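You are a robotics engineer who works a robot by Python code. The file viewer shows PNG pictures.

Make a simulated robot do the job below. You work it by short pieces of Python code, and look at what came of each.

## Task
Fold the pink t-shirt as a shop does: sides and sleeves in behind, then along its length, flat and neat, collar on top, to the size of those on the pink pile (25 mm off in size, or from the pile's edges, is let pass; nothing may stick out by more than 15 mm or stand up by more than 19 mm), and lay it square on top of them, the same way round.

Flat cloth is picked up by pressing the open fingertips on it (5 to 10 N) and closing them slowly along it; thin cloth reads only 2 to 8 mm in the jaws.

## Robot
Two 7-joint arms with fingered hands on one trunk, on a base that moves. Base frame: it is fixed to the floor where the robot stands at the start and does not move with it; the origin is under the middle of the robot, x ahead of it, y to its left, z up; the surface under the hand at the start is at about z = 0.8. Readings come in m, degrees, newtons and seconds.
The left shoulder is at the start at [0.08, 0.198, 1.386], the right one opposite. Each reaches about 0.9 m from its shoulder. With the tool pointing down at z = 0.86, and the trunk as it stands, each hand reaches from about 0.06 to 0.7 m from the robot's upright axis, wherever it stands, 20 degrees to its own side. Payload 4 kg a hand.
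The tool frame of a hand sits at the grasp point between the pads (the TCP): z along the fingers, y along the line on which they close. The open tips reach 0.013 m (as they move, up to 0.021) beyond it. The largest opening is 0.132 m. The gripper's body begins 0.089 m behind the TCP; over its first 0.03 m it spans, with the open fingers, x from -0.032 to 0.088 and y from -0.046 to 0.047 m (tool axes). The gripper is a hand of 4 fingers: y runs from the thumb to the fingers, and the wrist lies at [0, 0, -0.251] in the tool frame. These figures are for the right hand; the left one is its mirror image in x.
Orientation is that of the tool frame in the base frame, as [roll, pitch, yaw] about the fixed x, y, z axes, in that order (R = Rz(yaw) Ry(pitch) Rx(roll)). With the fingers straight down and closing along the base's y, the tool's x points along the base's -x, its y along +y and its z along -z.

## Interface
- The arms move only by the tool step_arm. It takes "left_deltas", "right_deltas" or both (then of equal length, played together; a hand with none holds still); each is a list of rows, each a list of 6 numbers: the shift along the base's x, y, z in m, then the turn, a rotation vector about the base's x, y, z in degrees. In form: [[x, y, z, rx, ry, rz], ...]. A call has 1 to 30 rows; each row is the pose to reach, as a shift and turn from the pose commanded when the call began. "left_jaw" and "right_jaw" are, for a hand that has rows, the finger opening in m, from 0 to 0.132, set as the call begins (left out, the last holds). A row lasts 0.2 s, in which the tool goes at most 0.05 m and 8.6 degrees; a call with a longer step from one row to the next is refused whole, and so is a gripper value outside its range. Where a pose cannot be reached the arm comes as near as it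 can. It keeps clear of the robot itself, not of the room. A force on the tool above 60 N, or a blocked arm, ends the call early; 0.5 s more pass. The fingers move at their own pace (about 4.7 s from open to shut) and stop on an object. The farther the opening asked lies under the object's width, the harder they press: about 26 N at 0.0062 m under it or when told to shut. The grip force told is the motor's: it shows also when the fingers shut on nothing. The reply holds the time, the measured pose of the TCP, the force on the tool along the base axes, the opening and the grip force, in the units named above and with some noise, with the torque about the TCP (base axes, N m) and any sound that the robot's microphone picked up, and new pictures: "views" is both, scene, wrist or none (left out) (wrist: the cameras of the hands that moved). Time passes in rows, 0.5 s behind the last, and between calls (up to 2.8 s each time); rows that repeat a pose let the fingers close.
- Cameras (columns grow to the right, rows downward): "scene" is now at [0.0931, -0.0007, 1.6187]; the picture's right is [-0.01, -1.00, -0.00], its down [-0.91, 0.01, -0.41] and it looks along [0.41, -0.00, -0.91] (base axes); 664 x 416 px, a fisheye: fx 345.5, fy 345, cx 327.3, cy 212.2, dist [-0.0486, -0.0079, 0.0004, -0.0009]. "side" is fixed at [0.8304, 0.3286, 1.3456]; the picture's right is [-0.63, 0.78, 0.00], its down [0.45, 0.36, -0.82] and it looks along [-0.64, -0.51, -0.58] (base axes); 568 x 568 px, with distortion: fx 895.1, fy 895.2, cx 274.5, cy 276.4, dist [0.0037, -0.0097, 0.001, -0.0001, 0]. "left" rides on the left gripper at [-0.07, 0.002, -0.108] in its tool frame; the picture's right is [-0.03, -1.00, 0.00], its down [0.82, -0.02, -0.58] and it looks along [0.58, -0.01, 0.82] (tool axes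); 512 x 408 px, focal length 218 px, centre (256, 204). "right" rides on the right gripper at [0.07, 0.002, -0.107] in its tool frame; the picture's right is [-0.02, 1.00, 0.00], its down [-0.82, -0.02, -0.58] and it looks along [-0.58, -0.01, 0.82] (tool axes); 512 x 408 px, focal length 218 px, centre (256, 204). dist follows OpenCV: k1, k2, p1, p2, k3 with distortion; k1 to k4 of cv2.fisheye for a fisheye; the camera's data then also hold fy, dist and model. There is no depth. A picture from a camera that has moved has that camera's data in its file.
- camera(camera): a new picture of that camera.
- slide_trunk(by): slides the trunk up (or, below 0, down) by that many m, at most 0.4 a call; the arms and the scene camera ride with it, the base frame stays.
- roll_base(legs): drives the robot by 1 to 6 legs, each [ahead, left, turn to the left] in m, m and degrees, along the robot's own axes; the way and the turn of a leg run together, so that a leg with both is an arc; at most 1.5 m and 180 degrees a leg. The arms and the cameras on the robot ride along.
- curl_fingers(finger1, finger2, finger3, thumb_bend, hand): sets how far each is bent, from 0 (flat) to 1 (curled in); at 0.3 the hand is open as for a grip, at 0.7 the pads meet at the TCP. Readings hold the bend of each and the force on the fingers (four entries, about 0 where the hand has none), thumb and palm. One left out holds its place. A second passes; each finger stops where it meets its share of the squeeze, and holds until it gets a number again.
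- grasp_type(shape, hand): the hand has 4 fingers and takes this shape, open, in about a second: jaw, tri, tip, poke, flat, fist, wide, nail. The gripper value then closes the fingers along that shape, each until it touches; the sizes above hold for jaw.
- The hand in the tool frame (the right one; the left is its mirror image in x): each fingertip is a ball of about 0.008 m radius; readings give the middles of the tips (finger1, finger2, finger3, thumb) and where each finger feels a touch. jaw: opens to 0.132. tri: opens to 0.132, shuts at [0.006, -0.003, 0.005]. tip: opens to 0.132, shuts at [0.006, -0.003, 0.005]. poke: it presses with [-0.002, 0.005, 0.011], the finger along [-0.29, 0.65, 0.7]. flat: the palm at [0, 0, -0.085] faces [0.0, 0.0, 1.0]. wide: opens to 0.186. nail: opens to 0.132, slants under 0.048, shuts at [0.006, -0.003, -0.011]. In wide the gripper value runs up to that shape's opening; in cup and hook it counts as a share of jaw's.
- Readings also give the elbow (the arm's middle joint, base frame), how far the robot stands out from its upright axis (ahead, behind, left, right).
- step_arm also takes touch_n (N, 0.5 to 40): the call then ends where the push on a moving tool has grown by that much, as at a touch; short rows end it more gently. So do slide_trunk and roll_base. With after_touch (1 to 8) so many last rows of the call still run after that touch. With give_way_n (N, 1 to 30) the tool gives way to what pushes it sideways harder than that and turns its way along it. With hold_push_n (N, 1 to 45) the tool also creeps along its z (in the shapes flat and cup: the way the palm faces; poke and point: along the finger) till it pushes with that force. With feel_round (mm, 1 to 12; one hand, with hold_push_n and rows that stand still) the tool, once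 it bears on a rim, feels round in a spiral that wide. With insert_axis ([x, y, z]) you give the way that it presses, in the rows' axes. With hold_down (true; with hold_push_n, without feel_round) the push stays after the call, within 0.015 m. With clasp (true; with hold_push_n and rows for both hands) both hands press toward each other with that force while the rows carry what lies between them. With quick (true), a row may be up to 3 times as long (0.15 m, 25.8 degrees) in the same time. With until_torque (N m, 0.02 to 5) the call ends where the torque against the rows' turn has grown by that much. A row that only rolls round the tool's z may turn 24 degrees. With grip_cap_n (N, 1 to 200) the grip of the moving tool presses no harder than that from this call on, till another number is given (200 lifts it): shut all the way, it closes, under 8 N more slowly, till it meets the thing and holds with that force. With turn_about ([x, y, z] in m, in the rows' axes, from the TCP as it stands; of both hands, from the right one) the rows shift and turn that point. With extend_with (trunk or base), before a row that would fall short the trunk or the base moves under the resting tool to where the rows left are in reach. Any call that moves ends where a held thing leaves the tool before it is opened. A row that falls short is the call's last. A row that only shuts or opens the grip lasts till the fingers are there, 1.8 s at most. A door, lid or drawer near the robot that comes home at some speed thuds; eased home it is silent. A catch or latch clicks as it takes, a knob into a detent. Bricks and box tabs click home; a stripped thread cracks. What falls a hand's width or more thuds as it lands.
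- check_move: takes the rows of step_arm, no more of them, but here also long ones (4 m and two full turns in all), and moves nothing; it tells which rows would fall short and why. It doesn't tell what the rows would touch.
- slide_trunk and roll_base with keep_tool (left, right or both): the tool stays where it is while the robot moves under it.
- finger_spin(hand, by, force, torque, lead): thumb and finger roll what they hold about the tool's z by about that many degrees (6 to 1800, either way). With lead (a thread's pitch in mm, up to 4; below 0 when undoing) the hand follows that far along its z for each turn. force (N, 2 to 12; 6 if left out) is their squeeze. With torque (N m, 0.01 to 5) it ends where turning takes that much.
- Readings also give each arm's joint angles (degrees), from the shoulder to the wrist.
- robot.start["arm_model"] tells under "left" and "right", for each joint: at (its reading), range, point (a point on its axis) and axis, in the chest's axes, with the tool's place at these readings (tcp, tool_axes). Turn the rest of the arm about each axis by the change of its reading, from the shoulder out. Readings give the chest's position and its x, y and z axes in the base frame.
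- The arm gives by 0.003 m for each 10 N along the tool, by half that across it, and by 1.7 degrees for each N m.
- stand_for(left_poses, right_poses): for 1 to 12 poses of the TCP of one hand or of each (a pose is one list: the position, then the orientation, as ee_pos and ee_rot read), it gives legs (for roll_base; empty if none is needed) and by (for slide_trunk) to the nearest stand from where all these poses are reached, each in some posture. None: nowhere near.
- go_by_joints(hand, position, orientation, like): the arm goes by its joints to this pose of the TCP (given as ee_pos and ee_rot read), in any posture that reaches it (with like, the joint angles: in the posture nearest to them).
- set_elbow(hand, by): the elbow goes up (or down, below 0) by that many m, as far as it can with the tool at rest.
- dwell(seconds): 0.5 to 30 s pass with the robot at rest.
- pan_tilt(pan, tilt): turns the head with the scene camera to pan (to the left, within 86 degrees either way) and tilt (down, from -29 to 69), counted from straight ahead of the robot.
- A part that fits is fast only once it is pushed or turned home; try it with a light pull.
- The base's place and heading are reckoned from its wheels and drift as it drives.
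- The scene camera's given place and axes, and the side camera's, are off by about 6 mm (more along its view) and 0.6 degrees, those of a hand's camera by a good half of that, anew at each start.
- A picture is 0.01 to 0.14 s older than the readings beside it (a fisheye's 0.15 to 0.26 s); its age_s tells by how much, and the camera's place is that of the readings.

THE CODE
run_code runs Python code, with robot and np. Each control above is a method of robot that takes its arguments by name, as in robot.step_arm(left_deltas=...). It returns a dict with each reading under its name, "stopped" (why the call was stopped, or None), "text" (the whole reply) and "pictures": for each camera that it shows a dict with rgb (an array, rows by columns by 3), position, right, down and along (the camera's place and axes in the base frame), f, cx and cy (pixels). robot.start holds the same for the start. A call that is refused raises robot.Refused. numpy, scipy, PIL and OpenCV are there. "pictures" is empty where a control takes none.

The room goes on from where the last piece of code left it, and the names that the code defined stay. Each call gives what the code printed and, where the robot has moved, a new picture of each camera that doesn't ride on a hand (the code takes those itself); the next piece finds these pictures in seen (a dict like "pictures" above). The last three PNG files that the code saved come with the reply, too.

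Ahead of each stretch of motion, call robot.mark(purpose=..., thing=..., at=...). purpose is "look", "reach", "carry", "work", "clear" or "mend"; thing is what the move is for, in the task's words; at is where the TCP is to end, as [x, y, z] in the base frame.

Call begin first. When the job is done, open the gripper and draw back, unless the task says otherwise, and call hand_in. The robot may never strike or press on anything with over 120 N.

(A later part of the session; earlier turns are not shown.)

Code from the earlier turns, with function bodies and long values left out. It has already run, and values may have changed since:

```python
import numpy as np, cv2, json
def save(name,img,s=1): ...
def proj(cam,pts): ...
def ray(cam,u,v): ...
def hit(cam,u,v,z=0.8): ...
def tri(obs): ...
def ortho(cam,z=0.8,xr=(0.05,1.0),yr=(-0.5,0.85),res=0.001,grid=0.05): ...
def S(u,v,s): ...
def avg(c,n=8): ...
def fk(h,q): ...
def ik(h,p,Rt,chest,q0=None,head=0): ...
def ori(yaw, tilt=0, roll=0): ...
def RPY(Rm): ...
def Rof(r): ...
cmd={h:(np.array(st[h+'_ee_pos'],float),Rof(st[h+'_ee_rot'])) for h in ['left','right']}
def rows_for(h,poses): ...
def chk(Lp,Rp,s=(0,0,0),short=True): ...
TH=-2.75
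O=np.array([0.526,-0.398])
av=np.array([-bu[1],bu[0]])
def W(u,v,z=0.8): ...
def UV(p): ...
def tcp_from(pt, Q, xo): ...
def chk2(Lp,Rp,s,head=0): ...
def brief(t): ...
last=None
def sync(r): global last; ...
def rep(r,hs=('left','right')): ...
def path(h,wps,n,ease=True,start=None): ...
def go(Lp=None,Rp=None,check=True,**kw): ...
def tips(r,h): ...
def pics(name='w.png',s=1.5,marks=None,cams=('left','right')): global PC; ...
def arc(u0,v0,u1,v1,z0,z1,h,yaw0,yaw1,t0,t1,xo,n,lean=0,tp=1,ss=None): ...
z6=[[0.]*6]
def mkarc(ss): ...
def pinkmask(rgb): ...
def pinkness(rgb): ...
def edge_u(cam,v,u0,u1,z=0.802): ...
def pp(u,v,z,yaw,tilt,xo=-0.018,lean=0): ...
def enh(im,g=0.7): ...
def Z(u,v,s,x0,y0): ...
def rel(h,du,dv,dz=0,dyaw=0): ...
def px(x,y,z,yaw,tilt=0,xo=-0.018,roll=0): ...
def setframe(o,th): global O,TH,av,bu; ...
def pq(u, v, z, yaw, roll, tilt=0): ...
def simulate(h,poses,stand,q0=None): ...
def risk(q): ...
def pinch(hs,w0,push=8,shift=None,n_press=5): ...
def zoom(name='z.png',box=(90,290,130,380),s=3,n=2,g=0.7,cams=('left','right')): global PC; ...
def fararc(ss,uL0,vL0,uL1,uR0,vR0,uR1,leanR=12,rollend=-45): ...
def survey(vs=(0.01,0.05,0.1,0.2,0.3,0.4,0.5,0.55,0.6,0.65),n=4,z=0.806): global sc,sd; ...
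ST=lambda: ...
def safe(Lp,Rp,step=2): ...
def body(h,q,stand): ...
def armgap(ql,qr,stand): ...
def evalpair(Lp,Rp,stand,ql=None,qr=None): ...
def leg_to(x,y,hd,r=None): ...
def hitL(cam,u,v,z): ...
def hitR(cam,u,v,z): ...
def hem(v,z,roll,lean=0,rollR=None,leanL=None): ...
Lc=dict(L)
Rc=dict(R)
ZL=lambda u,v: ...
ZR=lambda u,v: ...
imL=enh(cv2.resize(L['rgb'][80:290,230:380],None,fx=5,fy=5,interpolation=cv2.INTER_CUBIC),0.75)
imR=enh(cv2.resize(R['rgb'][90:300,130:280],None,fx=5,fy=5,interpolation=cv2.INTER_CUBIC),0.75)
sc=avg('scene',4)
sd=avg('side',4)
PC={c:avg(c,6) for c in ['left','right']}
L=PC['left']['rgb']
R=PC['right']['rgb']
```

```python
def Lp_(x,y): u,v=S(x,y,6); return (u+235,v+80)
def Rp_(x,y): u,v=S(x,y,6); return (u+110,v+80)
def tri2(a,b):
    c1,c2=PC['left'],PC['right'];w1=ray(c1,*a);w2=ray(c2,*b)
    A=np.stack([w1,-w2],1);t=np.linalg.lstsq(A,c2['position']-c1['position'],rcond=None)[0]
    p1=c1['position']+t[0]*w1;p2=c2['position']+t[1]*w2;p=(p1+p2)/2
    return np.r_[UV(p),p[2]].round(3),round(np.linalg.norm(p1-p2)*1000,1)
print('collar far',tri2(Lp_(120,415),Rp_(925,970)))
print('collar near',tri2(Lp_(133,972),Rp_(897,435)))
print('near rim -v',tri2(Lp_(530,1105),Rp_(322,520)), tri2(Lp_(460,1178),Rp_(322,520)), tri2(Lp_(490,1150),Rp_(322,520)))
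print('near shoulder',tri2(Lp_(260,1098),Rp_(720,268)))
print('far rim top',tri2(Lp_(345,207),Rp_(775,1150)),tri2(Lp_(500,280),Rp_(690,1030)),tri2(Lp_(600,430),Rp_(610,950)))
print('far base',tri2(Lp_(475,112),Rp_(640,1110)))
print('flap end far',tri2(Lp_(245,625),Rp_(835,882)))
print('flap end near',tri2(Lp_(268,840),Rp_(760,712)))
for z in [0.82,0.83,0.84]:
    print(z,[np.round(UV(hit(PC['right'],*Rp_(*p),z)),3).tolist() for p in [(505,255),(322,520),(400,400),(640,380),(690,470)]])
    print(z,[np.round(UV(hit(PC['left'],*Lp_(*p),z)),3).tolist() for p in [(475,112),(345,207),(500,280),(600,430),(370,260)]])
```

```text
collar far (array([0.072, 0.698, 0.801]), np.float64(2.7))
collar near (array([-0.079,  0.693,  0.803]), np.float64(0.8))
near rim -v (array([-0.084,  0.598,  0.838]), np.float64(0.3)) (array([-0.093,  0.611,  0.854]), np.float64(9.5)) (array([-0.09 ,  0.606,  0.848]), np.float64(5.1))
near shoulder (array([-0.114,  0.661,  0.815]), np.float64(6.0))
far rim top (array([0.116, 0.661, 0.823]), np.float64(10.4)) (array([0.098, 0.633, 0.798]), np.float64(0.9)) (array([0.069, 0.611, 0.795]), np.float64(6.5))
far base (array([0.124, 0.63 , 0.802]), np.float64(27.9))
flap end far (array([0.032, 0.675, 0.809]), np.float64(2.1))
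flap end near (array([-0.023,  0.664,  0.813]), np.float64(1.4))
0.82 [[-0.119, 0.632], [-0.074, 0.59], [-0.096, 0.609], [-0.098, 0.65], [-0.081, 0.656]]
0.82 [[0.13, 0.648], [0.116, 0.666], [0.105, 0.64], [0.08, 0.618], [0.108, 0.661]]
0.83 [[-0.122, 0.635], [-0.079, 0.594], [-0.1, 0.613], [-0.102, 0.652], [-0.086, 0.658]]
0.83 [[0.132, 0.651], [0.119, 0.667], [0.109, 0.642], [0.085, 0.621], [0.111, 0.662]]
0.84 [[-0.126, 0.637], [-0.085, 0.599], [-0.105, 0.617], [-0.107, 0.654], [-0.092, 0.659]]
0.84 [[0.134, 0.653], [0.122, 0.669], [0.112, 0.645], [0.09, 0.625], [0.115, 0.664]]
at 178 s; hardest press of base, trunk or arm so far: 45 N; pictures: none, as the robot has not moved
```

```python
wS=0.05
def ptr(u,v,z,yaw,roll,tilt=0,w=wS,side=-1):
    Q=ori(yaw,tilt,roll);return (W(u,v,z)-Q@np.array([0,side*(w/2+0.008),0.005]),Q)
Lw=[(0.595,0.845),(0.603,0.827),(0.622,0.827),(0.636,0.834),(0.650,0.835),(0.662,0.828)]
Rw=[(0.572,0.848),(0.582,0.829),(0.603,0.829),(0.620,0.838),(0.638,0.841),(0.654,0.832)]
for tl,roll in [(0,12),(4,12),(4,20),(6,12)]:
    Lq=[ptr(0.090,v,z,-5.6,roll,tl) for v,z in Lw];Rq=[ptr(-0.086,v,z,-5.6,roll,-tl) for v,z in Rw]
    e,a,b=evalpair(Lq,Rq,ST());print(tl,roll,e,np.round(a[-1][0]),np.round(b[-1][0]))
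    print(brief(chk(Lq,Rq)))
print(evalpair([cmd['left']],[cmd['right']],ST())[0])
```

```text
0 12 ['e0/0 r-0/-20 g17', 'e0/0 r-0/-20 g13', 'e0/0 r-0/-23 g8', 'e0/0 r-0/-25 g4', 'e0/0 r-0/-26 g-1', 'e0/0 r-0/-26 g-7'] [-14.   7.  22.  67. 123. 130. -99.] [-37. -15.  30.  86. 150. 122.  61.]
every row is in reach
4 12 ['e0/0 r-0/-23 g38', 'e0/0 r-0/-23 g35', 'e0/0 r-0/-26 g30', 'e0/0 r-0/-29 g25', 'e0/0 r-0/-31 g19', 'e0/0 r-0/-31 g12'] [ -13.   10.   22.   63.  124.  133. -102.] [-37. -18.  29.  89. 152. 116.  64.]
every row is in reach
4 20 ['e0/0 r-0/-16 g43', 'e0/0 r-0/-17 g40', 'e0/0 r-0/-20 g36', 'e0/0 r-0/-24 g32', 'e0/0 r-0/-26 g26', 'e0/0 r-0/-28 g20'] [ -16.   16.   20.   56.  115.  137. -103.] [-31. -19.  29.  90. 161. 115.  58.]
every row is in reach
6 12 ['e0/0 r-0/-24 g49', 'e0/0 r-0/-25 g45', 'e0/0 r-0/-28 g39', 'e0/0 r-0/-31 g34', 'e0/0 r-0/-34 g27', 'e0/0 r-0/-34 g21'] [ -12.   12.   21.   61.  124.  135. -104.] [-37. -19.  29.  91. 154. 113.  65.]
every row is in reach
['e0/0 r-0/-51 g27']
at 178 s; hardest press of base, trunk or arm so far: 45 N; pictures: scene, side
```

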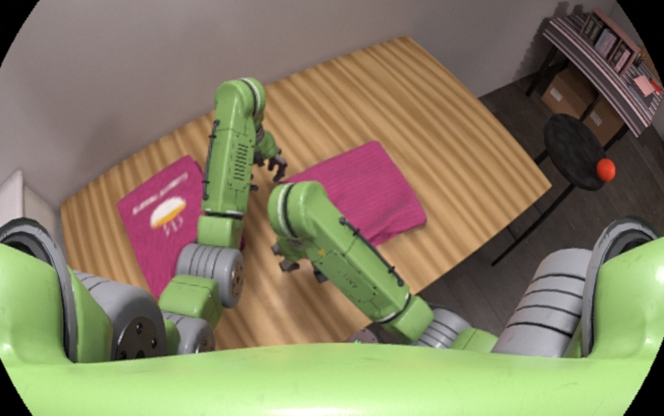

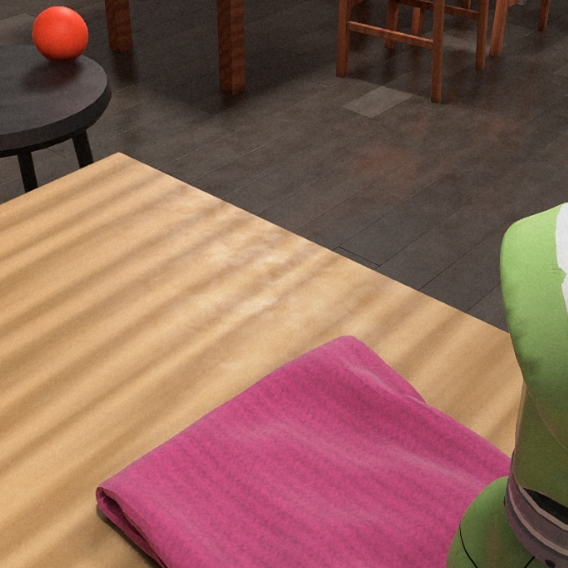

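```python
fl=lambda v,z: ptr(0.090,v,z,-5.6,15,4)
fr=lambda v,z: ptr(-0.086,v,z,-5.6,15,-4)
Lp=path('left',[fl(0.606,0.868),fl(0.597,0.84),fl(0.600,0.830)],8)
Rp=path('right',[fr(0.585,0.875),fr(0.574,0.845),fr(0.577,0.832)],8)
safe(Lp,Rp)
robot.mark(purpose='reach',thing='curled hem corners of the pink t-shirt',at=list(map(float,Lp[-1][0])))
r=go(Lp,Rp,left_jaw=wS,right_jaw=wS)
for h in ['left','right']: print(h,[np.r_[UV(t),t[2]].round(3).tolist() for t in tips(r,h)])
pics('w.png',1.5)
```

```text
left err 0.0 risk [-0. -0. -0. -0.] [-19.  24.  14.  52. 125. 130. -93.]
right err 0.0 risk [-45. -33. -22. -20.] [-21. -19.  30.  89. 154. 120.  46.]
t 180.0 stopped None base [0.0609, 0.4373, -31.5] chest [0.064, 0.4359, 1.3842]
  left [0.5423, 0.2356, 0.8426] [164.9, -4.0, 174.6] F [0.2, 1.4, 2.0] w 0.05 g 0.0 ff [0.1, 0.0, 0.0, 0.1, 0.1, 0.0] q [-19.5, 24.6, 12.8, 52.9, 124.7, 130.6, -93.2]
  right [0.3634, 0.2298, 0.8452] [165.0, 4.0, 174.2] F [-0.8, -0.9, 0.4] w 0.05 g 0.0 ff [0.1, 0.0, 0.1, 0.0, 0.1, 0.0] q [-20.9, -18.9, 29.3, 90.4, 154.0, 120.8, 45.5]
left [[0.109, 0.662, 0.845], [0.072, 0.663, 0.849], [0.072, 0.599, 0.83], [0.107, 0.599, 0.829]]
right [[-0.106, 0.639, 0.848], [-0.069, 0.639, 0.85], [-0.068, 0.575, 0.832], [-0.104, 0.576, 0.83]]
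at 180 s; hardest press of base, trunk or arm so far: 45 N; pictures: scene, side, w.png
```

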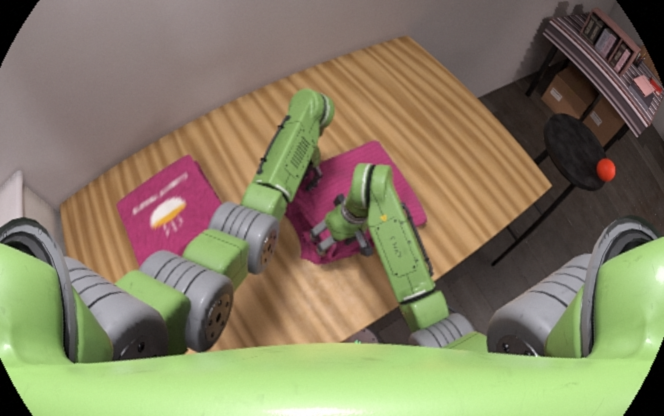

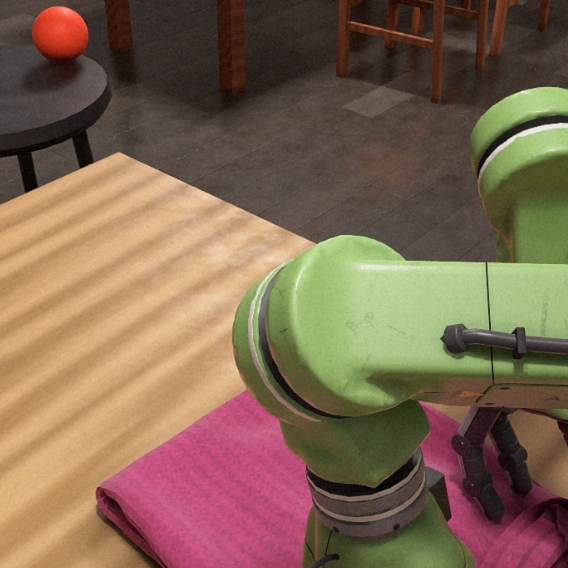

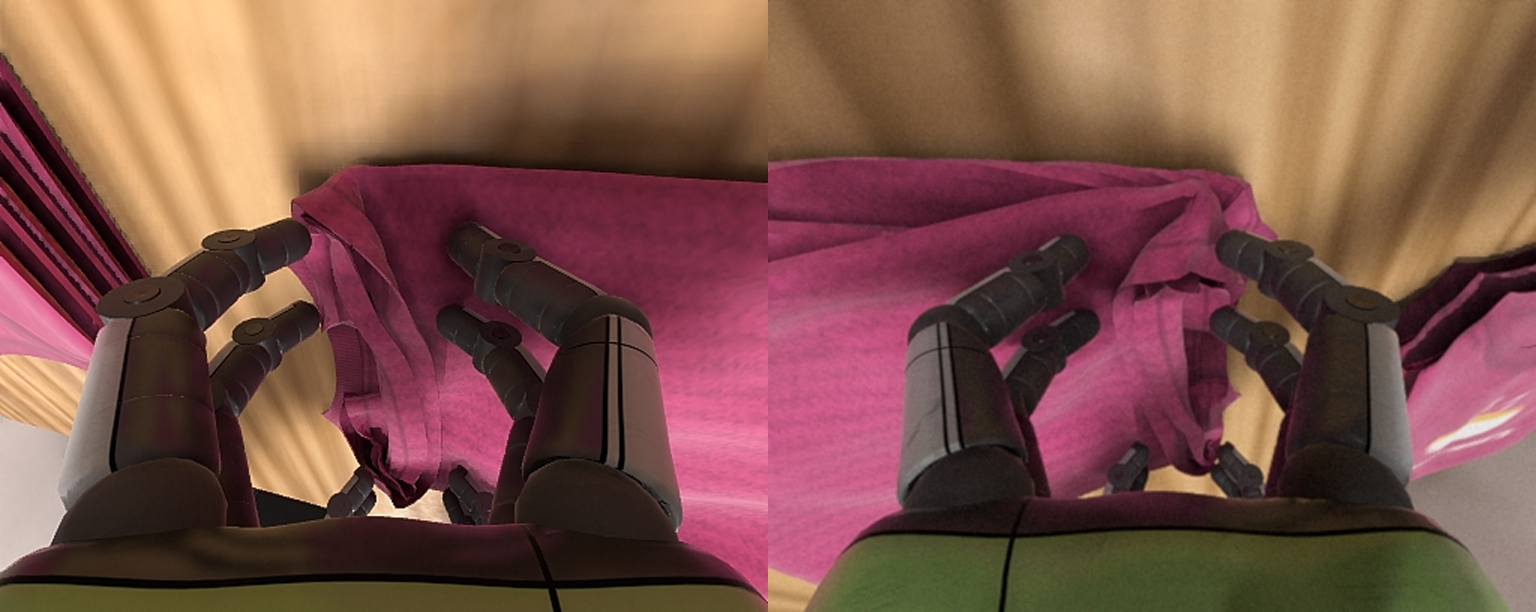

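```python
PC={c:avg(c,6) for c in ['left','right']}
L=PC['left']['rgb'];R=PC['right']['rgb']
save('a.png',enh(cv2.resize(L[100:350,180:370],None,fx=5,fy=5,interpolation=cv2.INTER_CUBIC),0.7))
save('b.png',enh(cv2.resize(R[100:350,160:350],None,fx=5,fy=5,interpolation=cv2.INTER_CUBIC),0.7))
sd=avg('side',4);save('c.png',enh(cv2.resize(sd['rgb'][400:568,400:568],None,fx=5,fy=5,interpolation=cv2.INTER_CUBIC),0.7))
```

```text
at 180 s; hardest press of base, trunk or arm so far: 45 N; pictures: a.png, b.png, c.png
```

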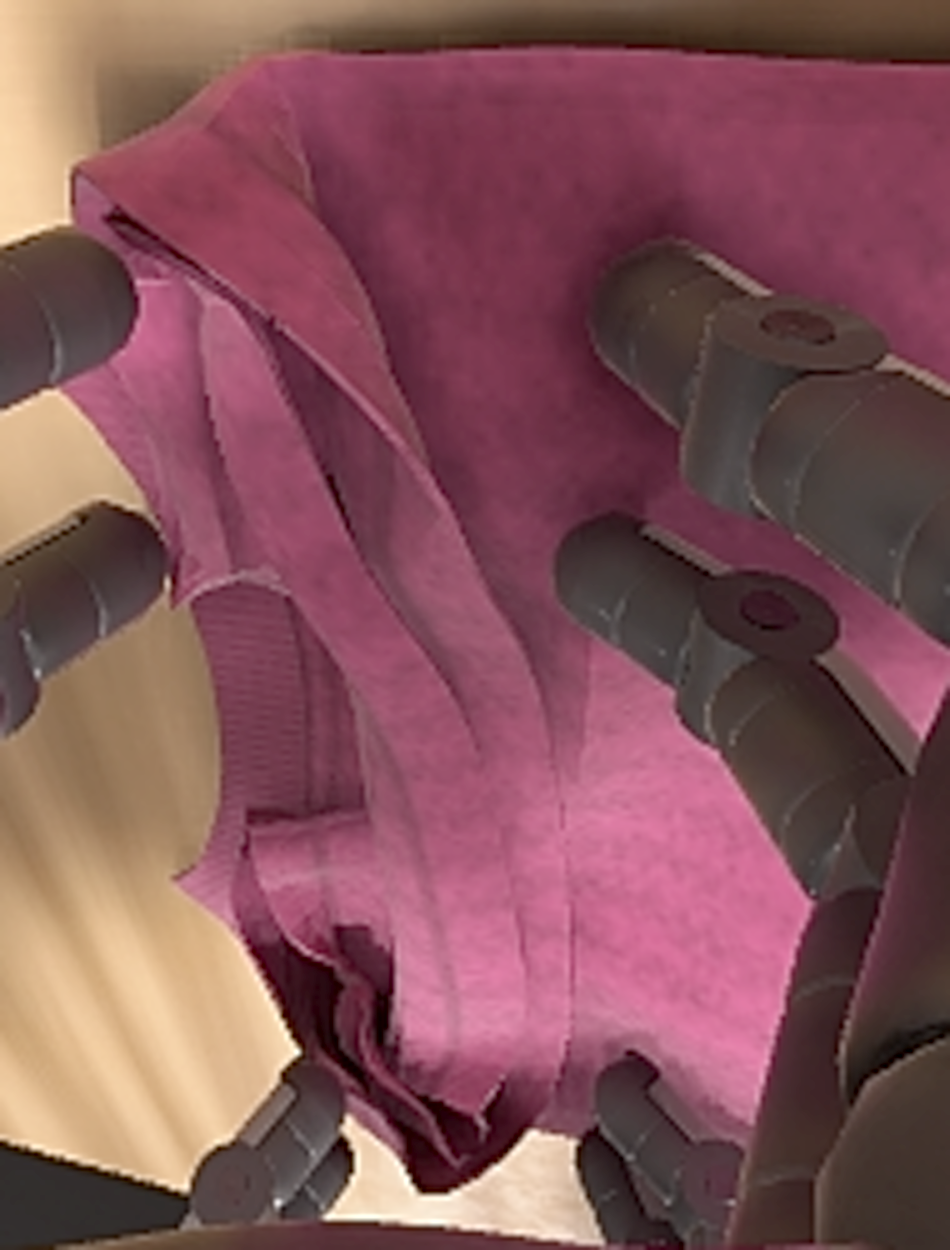

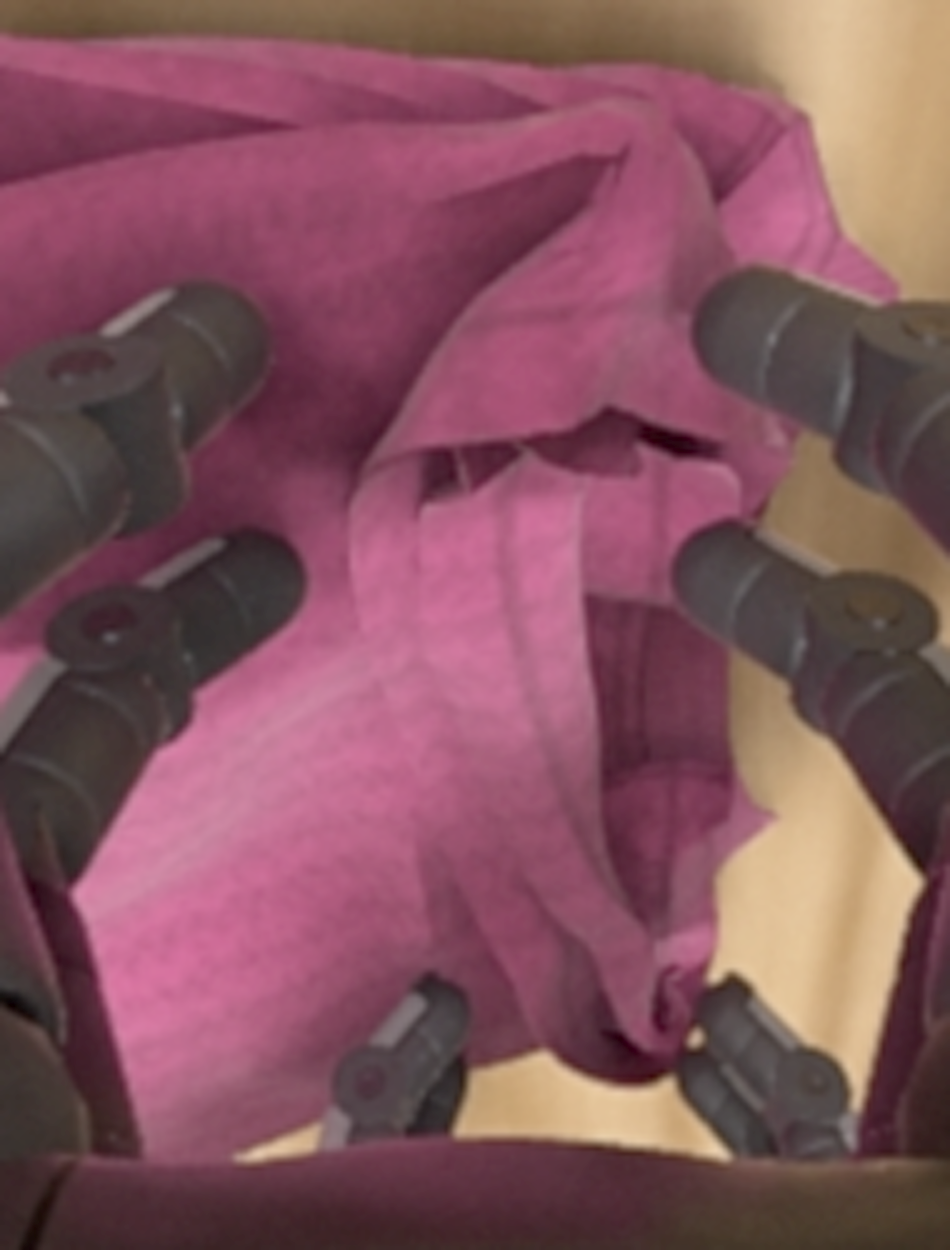

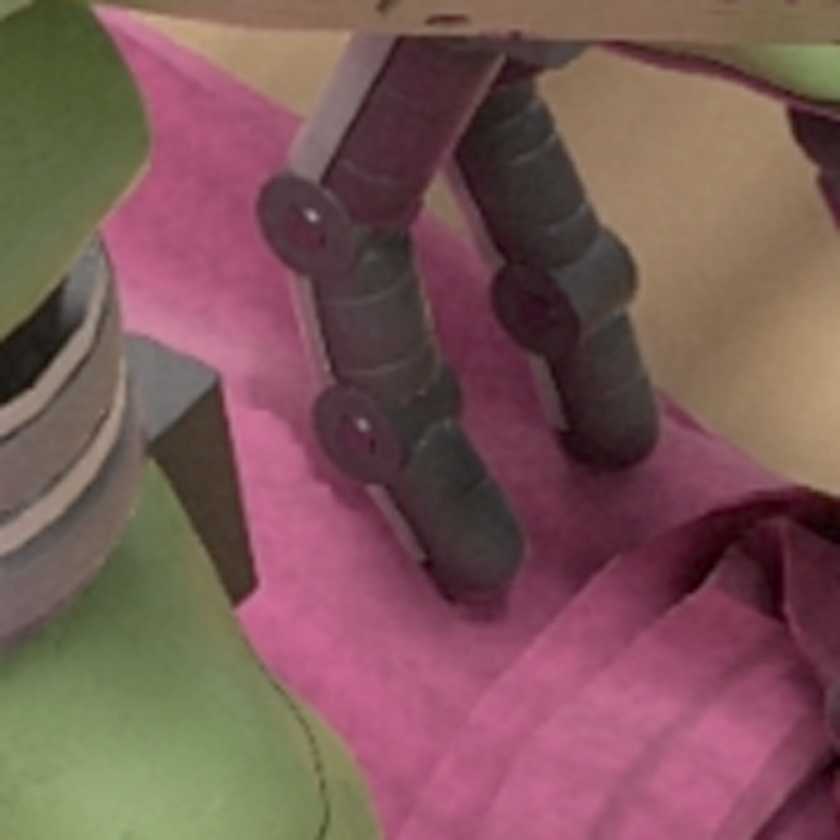

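```python
def Lp_(x,y): u,v=S(x,y,5); return (u+180,v+100)
def Rp_(x,y): u,v=S(x,y,5); return (u+160,v+100)
print('collar far',tri2(Lp_(60,385),Rp_(775,815)))
print('collar near',tri2(Lp_(175,880),Rp_(900,285)))
print('flap end far',tri2(Lp_(175,605),Rp_(728,778)))
print('flap end near',tri2(Lp_(247,820),Rp_(740,610)))
print('hem peak',tri2(Lp_(480,1135),Rp_(530,450)),tri2(Lp_(450,1160),Rp_(530,450)),tri2(Lp_(480,1135),Rp_(460,450)))
print('rim',tri2(Lp_(420,1188),Rp_(610,405)),tri2(Lp_(550,1090),Rp_(355,500)))
print('far corner',tri2(Lp_(75,170),Rp_(690,1050)),tri2(Lp_(200,300),Rp_(655,1040)))
# dense plane sweep of hem edge
hemL=np.array([(200,300),(215,400),(260,520),(310,620),(355,690),(375,800),(388,900),(397,1030),(420,1090),(450,1155)])
hemR=np.array([(580,480),(588,600),(598,720),(603,820),(612,900),(640,960),(655,1030)])
def dens(P,n=20): return np.concatenate([np.linspace(P[i],P[i+1],n) for i in range(len(P)-1)])
for z in [0.815,0.82,0.825,0.83]:
    print(z,'L',[np.round(UV(hit(PC['left'],*Lp_(*p),z)),3).tolist() for p in hemL])
    print(z,'R',[np.round(UV(hit(PC['right'],*Rp_(*p),z)),3).tolist() for p in hemR])
```

```text
collar far (array([0.068, 0.694, 0.803]), np.float64(2.7))
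collar near (array([-0.079,  0.691,  0.803]), np.float64(2.1))
flap end far (array([0.032, 0.672, 0.814]), np.float64(4.1))
flap end near (array([-0.025,  0.663,  0.817]), np.float64(0.8))
hem peak (array([-0.087,  0.609,  0.841]), np.float64(8.5)) (array([-0.09 ,  0.611,  0.845]), np.float64(1.7)) (array([-0.087,  0.605,  0.839]), np.float64(0.1))
rim (array([-0.098,  0.618,  0.85 ]), np.float64(3.9)) (array([-0.076,  0.592,  0.831]), np.float64(0.6))
far corner (array([0.119, 0.665, 0.832]), np.float64(4.7)) (array([0.104, 0.653, 0.833]), np.float64(2.0))
0.815 L [[0.094, 0.662], [0.078, 0.662], [0.056, 0.656], [0.035, 0.648], [0.02, 0.64], [-0.011, 0.636], [-0.045, 0.633], [-0.102, 0.63], [-0.131, 0.623], [-0.166, 0.613]]
0.815 R [[-0.06, 0.63], [-0.033, 0.633], [0.0, 0.637], [0.034, 0.64], [0.066, 0.644], [0.098, 0.654], [0.14, 0.662]]
0.82 L [[0.097, 0.66], [0.081, 0.659], [0.06, 0.654], [0.04, 0.646], [0.025, 0.638], [-0.004, 0.635], [-0.037, 0.632], [-0.091, 0.629], [-0.119, 0.622], [-0.153, 0.613]]
0.82 R [[-0.064, 0.628], [-0.038, 0.631], [-0.006, 0.635], [0.026, 0.638], [0.057, 0.642], [0.088, 0.651], [0.128, 0.659]]
0.825 L [[0.1, 0.658], [0.085, 0.657], [0.064, 0.652], [0.045, 0.644], [0.031, 0.637], [0.003, 0.633], [-0.028, 0.63], [-0.081, 0.628], [-0.107, 0.621], [-0.14, 0.612]]
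0.825 R [[-0.068, 0.626], [-0.043, 0.629], [-0.012, 0.633], [0.018, 0.635], [0.049, 0.639], [0.078, 0.648], [0.116, 0.656]]
0.83 L [[0.103, 0.655], [0.088, 0.655], [0.069, 0.649], [0.051, 0.643], [0.037, 0.635], [0.01, 0.632], [-0.02, 0.629], [-0.07, 0.627], [-0.096, 0.621], [-0.127, 0.612]]
0.83 R [[-0.072, 0.624], [-0.048, 0.627], [-0.019, 0.63], [0.011, 0.633], [0.04, 0.637], [0.068, 0.646], [0.104, 0.653]]
at 180 s; hardest press of base, trunk or arm so far: 45 N; pictures: none, as the robot has not moved
```

```python
def plead(u,v,z,yaw,roll,tilt,w): return ptr(u,v,z,yaw,roll,tilt,w,side=+1)
for tl in [2,4,6]:
  for roll in [0,4]:
    Lq=[plead(0.080,0.647,0.82,-5.6,roll,tl,0.05),plead(0.080,0.682,0.82,-5.6,roll,tl,0.085)]
    Rq=[plead(-0.058,0.618,0.82,-5.6,roll,-tl,0.05),plead(-0.058,0.653,0.82,-5.6,roll,-tl,0.085)]
    print(tl,roll,evalpair(Lq,Rq,ST())[0],evalpair(Lq,[cmd['right']]*2,ST())[0])
```

```text
2 0 ['e0/0 r-0/-16 g-2', 'e0/0 r-0/-17 g-3'] ['e0/0 r-0/-20 g46', 'e0/0 r-0/-20 g53']
2 4 ['e0/0 r-0/-14 g-2', 'e0/0 r-0/-16 g-2'] ['e0/0 r-0/-20 g40', 'e0/0 r-0/-20 g46']
4 0 ['e0/0 r-0/-18 g11', 'e0/0 r-0/-19 g7'] ['e0/0 r-0/-20 g54', 'e0/0 r-0/-20 g61']
4 4 ['e0/0 r-0/-16 g14', 'e0/0 r-0/-18 g10'] ['e0/0 r-0/-20 g49', 'e0/0 r-0/-20 g54']
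6 0 ['e0/0 r-0/-20 g20', 'e0/0 r-0/-21 g17'] ['e0/0 r-0/-20 g63', 'e0/0 r-0/-20 g69']
6 4 ['e0/0 r-0/-18 g23', 'e0/0 r-0/-19 g20'] ['e0/0 r-0/-20 g55', 'e0/0 r-0/-20 g62']
at 180 s; hardest press of base, trunk or arm so far: 45 N; pictures: none, as the robot has not moved
```

```python
gl=lambda v,z,roll=0: plead(0.079,v,z,-5.6,roll,1,0.05)
Lp=path('left',[gl(0.652,0.850,6),gl(0.648,0.838,0),gl(0.648,0.830,0)],5)
safe(Lp,None,1)
robot.mark(purpose='work',thing='smooth the far hem corner of the pink t-shirt',at=list(map(float,Lp[-1][0])))
r=go(Lp,None)
r=robot.step_arm(left_deltas=z6*5,hold_push_n=5);old=dict(cmd);sync(r);cmd['right']=old['right'];rep(r,['left'])
print([np.r_[UV(t),t[2]].round(3).tolist() for t in tips(r,'left')])
zoom('z.png',box=(100,350,160,370),s=3.5,n=3)
```

```text
left err 0.0 risk [-0. -0. -0. -0. -0.] [-17.  13.  14.  69. 140. 120. -88.]
t 181.6 stopped None base [0.0609, 0.4373, -31.5] chest [0.0638, 0.436, 1.3842]
  left [0.5295, 0.2201, 0.8346] [179.9, -1.0, 174.4] F [0.8, 0.1, 1.6] w 0.05 g 0.0 ff [0.0, 0.0, 0.1, 0.1, 0.0, 0.0] q [-17.3, 13.2, 14.3, 68.9, 139.7, 120.0, -87.5]
t 182.9 stopped None base [0.0609, 0.4373, -31.5] chest [0.0637, 0.436, 1.3842]
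  left [0.5292, 0.2205, 0.8274] [179.8, -0.9, 174.3] F [1.9, -0.1, 1.3] w 0.0503 g 0.1 ff [0.0, 0.0, 0.1, 0.0, 0.0, 0.0] q [-17.4, 13.5, 13.5, 68.3, 140.6, 118.2, -86.5]
[[0.097, 0.646, 0.822], [0.06, 0.646, 0.824], [0.061, 0.58, 0.822], [0.096, 0.58, 0.823]]
at 183 s; hardest press of base, trunk or arm so far: 45 N; pictures: scene, side, z.png
```

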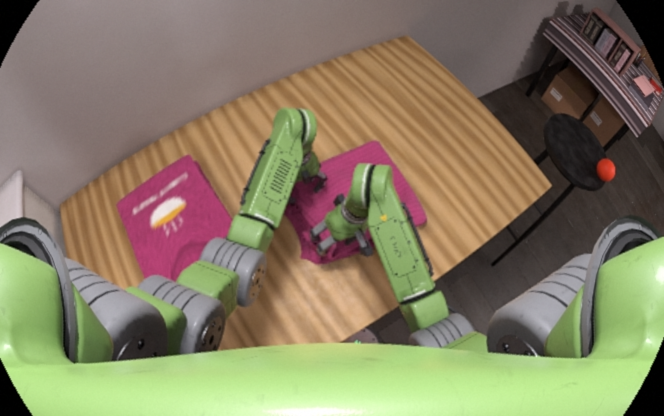

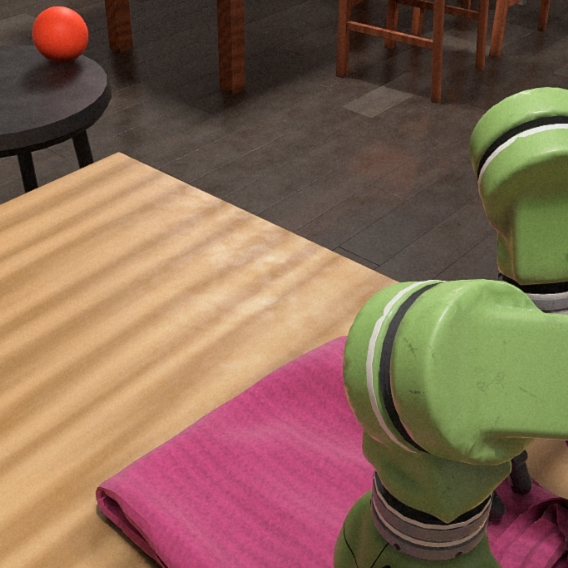

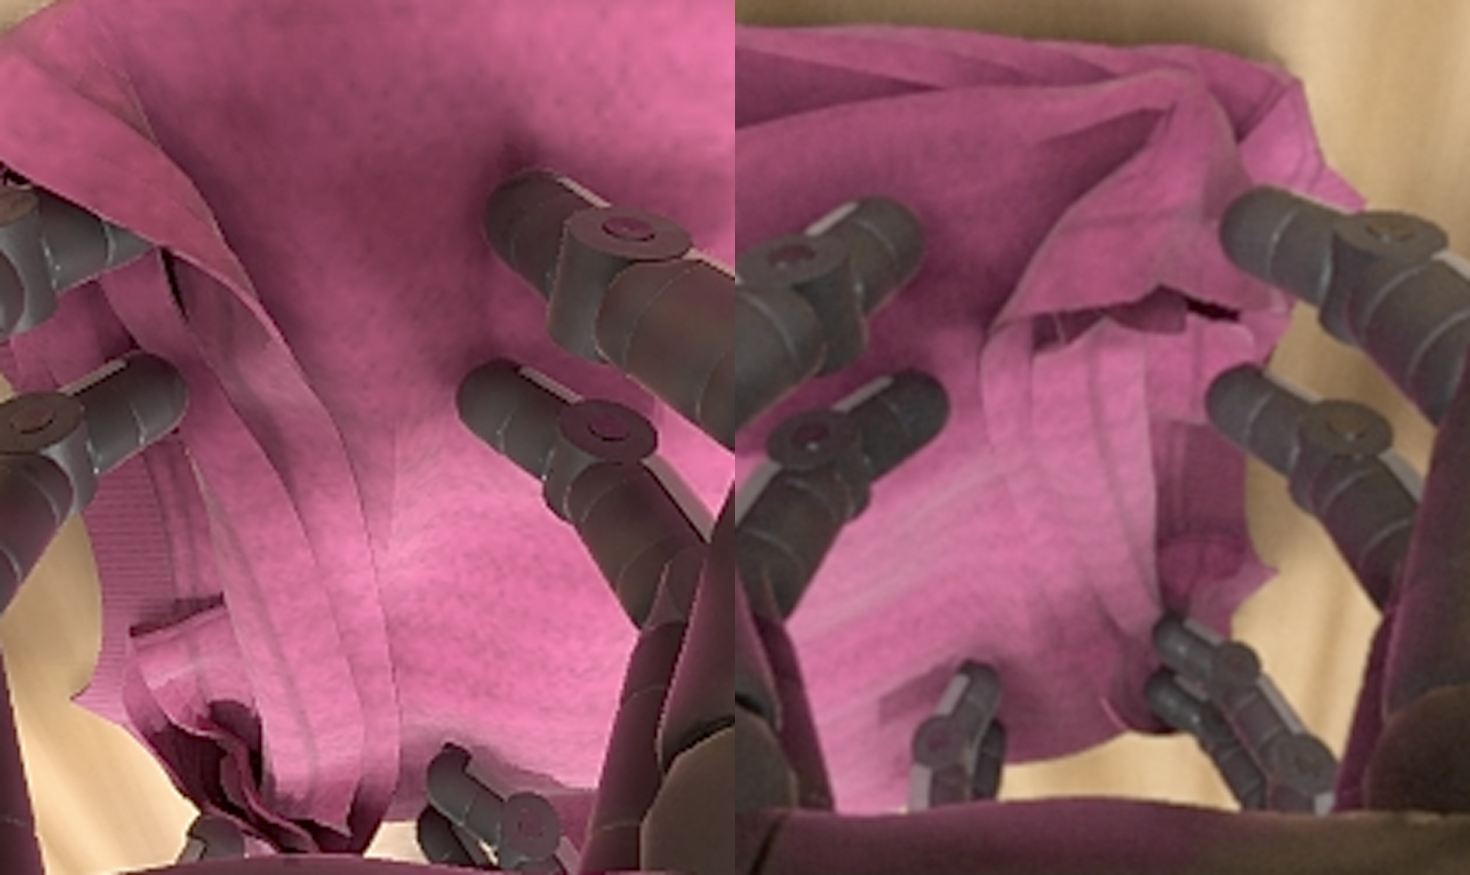

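```python
r=robot.step_arm(left_deltas=z6*5,hold_push_n=7);old=dict(cmd);sync(r);cmd['right']=old['right'];rep(r,['left'])
print([np.r_[UV(t),t[2]].round(3).tolist() for t in tips(r,'left')])
s=np.r_[av*0.014,0]
rows=[list(map(float,np.r_[s*min((i+1)/5,1),0,0,0])) for i in range(6)]
r=robot.step_arm(left_deltas=rows,left_jaw=0.078,hold_push_n=5);old=dict(cmd);sync(r);cmd['right']=old['right'];rep(r,['left'])
print([np.r_[UV(t),t[2]].round(3).tolist() for t in tips(r,'left')])
zoom('z.png',box=(100,350,150,370),s=3.5,n=3)
```

```text
t 184.3 stopped None base [0.0609, 0.4373, -31.5] chest [0.0634, 0.4362, 1.3842]
  left [0.5297, 0.2201, 0.8244] [180.0, -0.9, 174.3] F [1.2, 0.7, 4.9] w 0.05 g 0.1 ff [0.0, 0.0, 0.0, 0.0, 0.1, 0.0] q [-17.3, 13.8, 13.0, 67.9, 141.3, 117.1, -85.9]
[[0.097, 0.645, 0.819], [0.061, 0.646, 0.821], [0.062, 0.579, 0.819], [0.096, 0.58, 0.82]]
t 186.2 stopped None base [0.0609, 0.4373, -31.5] chest [0.0633, 0.436, 1.3842]
  left [0.5305, 0.2347, 0.8215] [180.0, -0.9, 174.3] F [0.9, -0.1, 3.1] w 0.03 g 2.3 ff [0.0, 0.0, 0.1, 0.0, 0.0, 0.1] q [-16.0, 11.5, 13.7, 69.8, 141.0, 117.6, -87.5]
[[0.097, 0.646, 0.818], [0.061, 0.644, 0.818], [0.06, 0.61, 0.818], [0.096, 0.606, 0.817]]
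at 187 s; hardest press of base, trunk or arm so far: 45 N; pictures: scene, side, z.png
```

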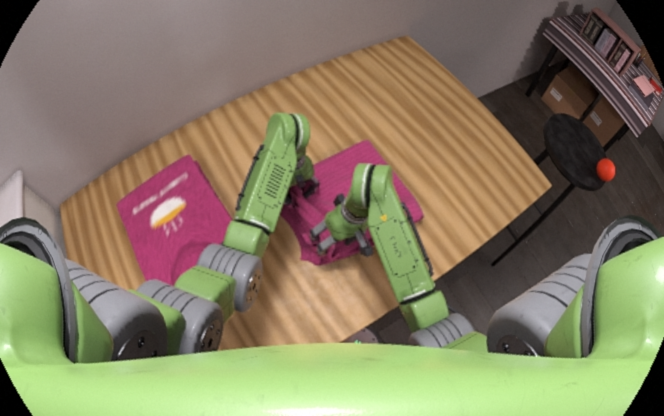

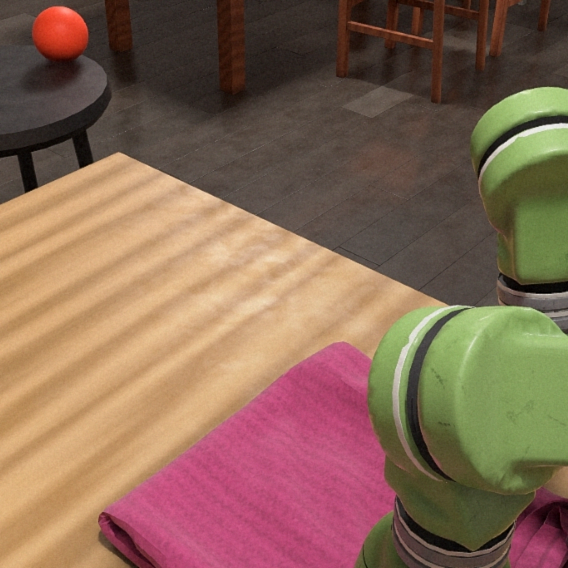

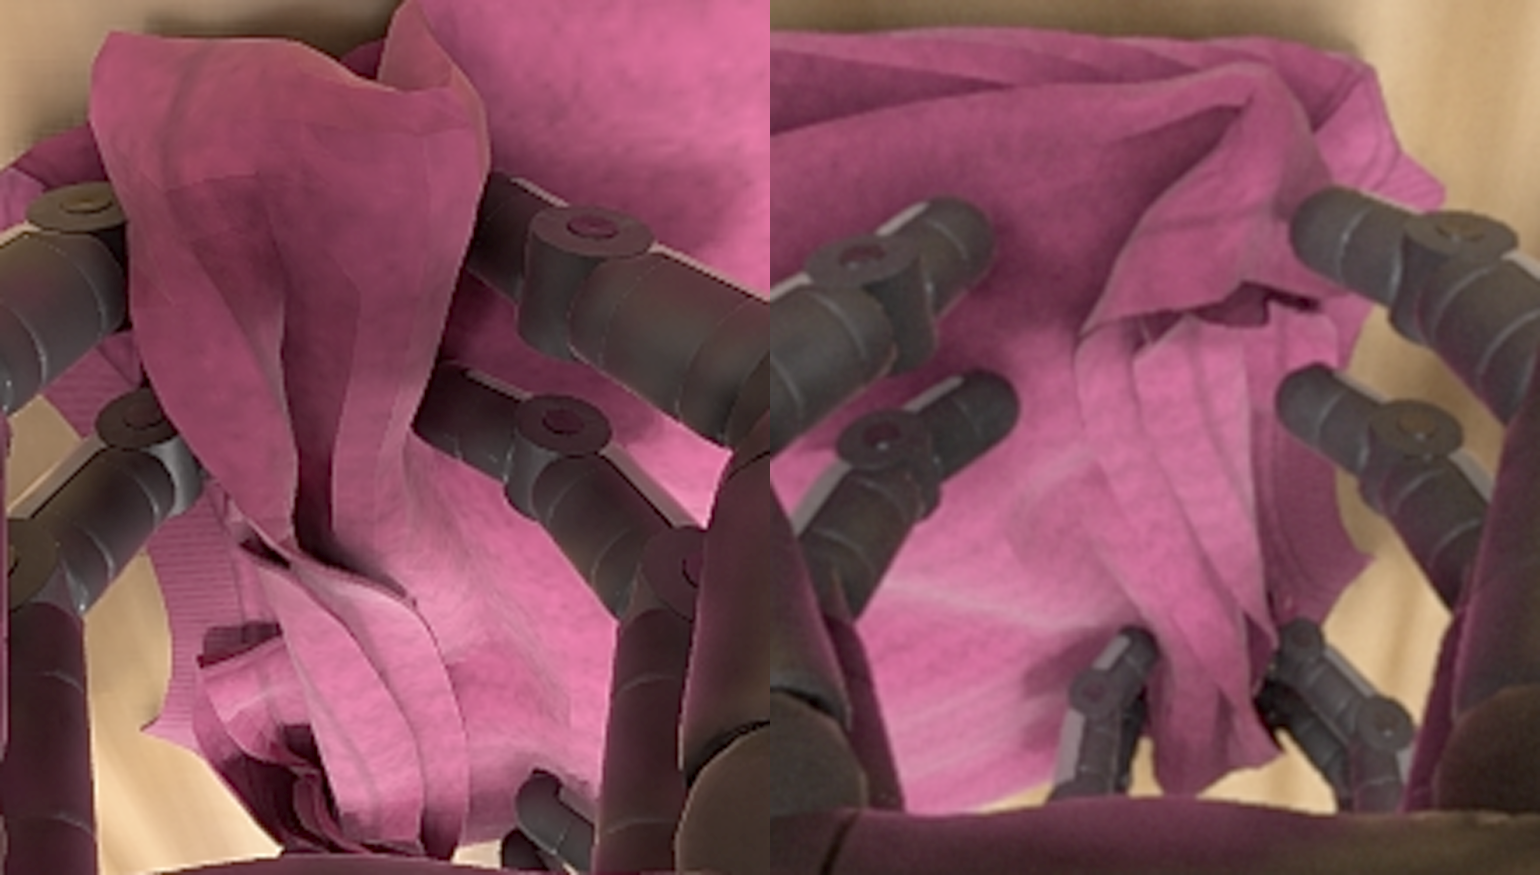

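```python
print(r['text'])
print({k:v for k,v in r.items() if k not in ['text','pictures']})
c=robot.camera(camera='left');print(c['text'][:1500])
```

```text
clock: 186.2
left_ee_pos: [0.5305, 0.2347, 0.8215]
left_ee_rot: [180.0, -0.9, 174.3]
left_force: [0.9, -0.1, 3.1]
left_torque: [-0.06, 0.38, 0.16]
left_width: 0.03
left_grip_force: 2.3
left_shape: jaw
left_bend: [0.64, 0.65, 0.66, 0.61]
left_finger forces: [0.0, 0.0, 0.1, 0.0, 0.0, 0.1]
left_fingertips: [[-0.0183, 0.0191, 0.0033], [0.0173, 0.0176, 0.0035], [0.0181, -0.0165, 0.0037], [-0.0176, -0.0204, 0.0045]]
left_joint angles: [-16.0, 11.5, 13.7, 69.8, 141.0, 117.6, -87.5]
left_elbow: [0.326, 0.462, 1.083]
right_ee_pos: [0.3632, 0.2297, 0.8451]
right_ee_rot: [165.0, 4.1, 174.2]
right_force: [-0.4, -0.1, 0.8]
right_torque: [0.09, -0.09, 0.17]
right_width: 0.05
right_grip_force: 0.2
right_shape: jaw
right_bend: [0.55, 0.55, 0.55, 0.55]
right_finger forces: [0.0, 0.0, 0.0, 0.0, 0.0, 0.1]
right_fingertips: [[0.0182, 0.0333, 0.005], [-0.0181, 0.0328, 0.0051], [-0.0179, -0.0337, 0.0063], [0.0177, -0.0325, 0.0056]]
right_joint angles: [-20.9, -18.9, 29.2, 90.4, 154.1, 120.7, 45.6]
right_elbow: [0.037, 0.225, 1.067]
left joints allow a turn about the tool's z of: [80.0, -260.0]
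trunk travel left (down, up): [-0.794, 0.046]
robot x, y, heading: [0.0609, 0.4373, -31.5]
stands out: [0.6, 0.28, 0.28, 0.29]
chest position: [0.0633, 0.436, 1.3842]
chest axes: [[0.8513, -0.5246, -0.0015], [0.5246, 0.8513, 0.0003], [0.0011, -0.001, 1.0]]
head pan, tilt: [-0.5, 65.9]
hardest press of base, trunk or arm so far: 45 N
stops so far: 1
{'stopped': None, 'clock': 186.2, 'left_ee_pos': [0.5305, 0.2347, 0.8215], 'left_ee_rot': [180.0, -0.9, 174.3], 'left_force': [0.9, -0.1, 3.1], 'left_torque': [-0.06, 0.38, 0.16], 'left_width': 0.03, 'left_grip_force': 2.3, 'left_shape': 'jaw', 'left_bend': [0.64, 0.65, 0.66, 0.61], 'left_finger forces': [0.0, 0.0, 0.1, 0.0, 0.0, 0.1], 'left_fingertips': [[-0.0183, 0.0191, 0.0033], [0.0173, 0.0176, 0.0035], [0.0181, -0.0165, 0.0037], [-0.0176, -0.0204, 0.0045]], 'left_joint angles': [-16.0, 11.5, 13.7, 69.8, 141.0, 117.6, -87.5], 'left_elbow': [0.326, 0.462, 1.083], 'right_ee_pos': [0.3632, 0.2297, 0.8451], 'right_ee_rot': [165.0, 4.1, 174.2], 'right_force': [-0.4, -0.1, 0.8], 'right_torque': [0.09, -0.09, 0.17], 'right_width': 0.05, 'right_grip_force': 0.2, 'right_shape': 'jaw', 'right_bend': [0.55, 0.55, 0.55, 0.55], 'right_finger forces': [0.0, 0.0, 0.0, 0.0, 0.0, 0.1], 'right_fingertips': [[0.0182, 0.0333, 0.005], [-0.0181, 0.0328, 0.0051], [-0.0179, -0.0337, 0.0063], [0.0177, -0.0325, 0.0056]], 'right_joint angles': [-20.9, -18.9, 29.2, 90.4, 154.1, 120.7, 45.6], 'right_elbow': [0.037, 0.225, 1.067], "left joints allow a turn about the tool's z of": [80.0, -260.0], 'trunk travel left (down, up)': [-0.794, 0.046], 'robot x, y, heading': [0.0609, 0.4373, -31.5], 'stands out': [0.6, 0.28, 0.28, 0.29], 'chest position': [0.0633, 0.436, 1.3842], 'chest axes': [[0.8513, -0.5246, -0.0015], [0.5246, 0.8513, 0.0003], [0.0011, -0.001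, 1.0]], 'head pan, tilt': [-0.5, 65.9], 'hardest press of base, trunk or arm so far': '45 N', 'stops so far': 1}
taken
at 187 s; hardest press of base, trunk or arm so far: 45 N; pictures: none, as the robot has not moved
```

```python
r=robot.dwell(seconds=0.5);old=dict(cmd);sync(r);cmd['right']=old['right'];rep(r,['left'])
print(r['left_bend'],r['left_fingertips'])
print([np.r_[UV(t),t[2]].round(3).tolist() for t in tips(r,'left')])
zoom('z.png',box=(60,350,150,370),s=3.2,n=3)
```

```text
t 187.1 stopped None base [0.0609, 0.4373, -31.5] chest [0.0631, 0.4364, 1.3842]
  left [0.5306, 0.2346, 0.8215] [180.0, -0.9, 174.3] F [-0.2, 0.4, 4.4] w 0.0272 g 0.8 ff [0.0, 0.0, 0.1, 0.1, 0.0, 0.1] q [-16.0, 11.5, 13.7, 69.7, 141.1, 117.5, -87.5]
[0.62, 0.63, 0.65, 0.62] [[-0.0181, 0.0206, 0.0037], [0.0182, 0.0187, 0.0042], [0.0178, -0.0176, 0.0034], [-0.0179, -0.0197, 0.0055]]
[[0.097, 0.647, 0.818], [0.06, 0.645, 0.818], [0.061, 0.609, 0.818], [0.096, 0.607, 0.816]]
at 187 s; hardest press of base, trunk or arm so far: 45 N; pictures: scene, side, z.png
```

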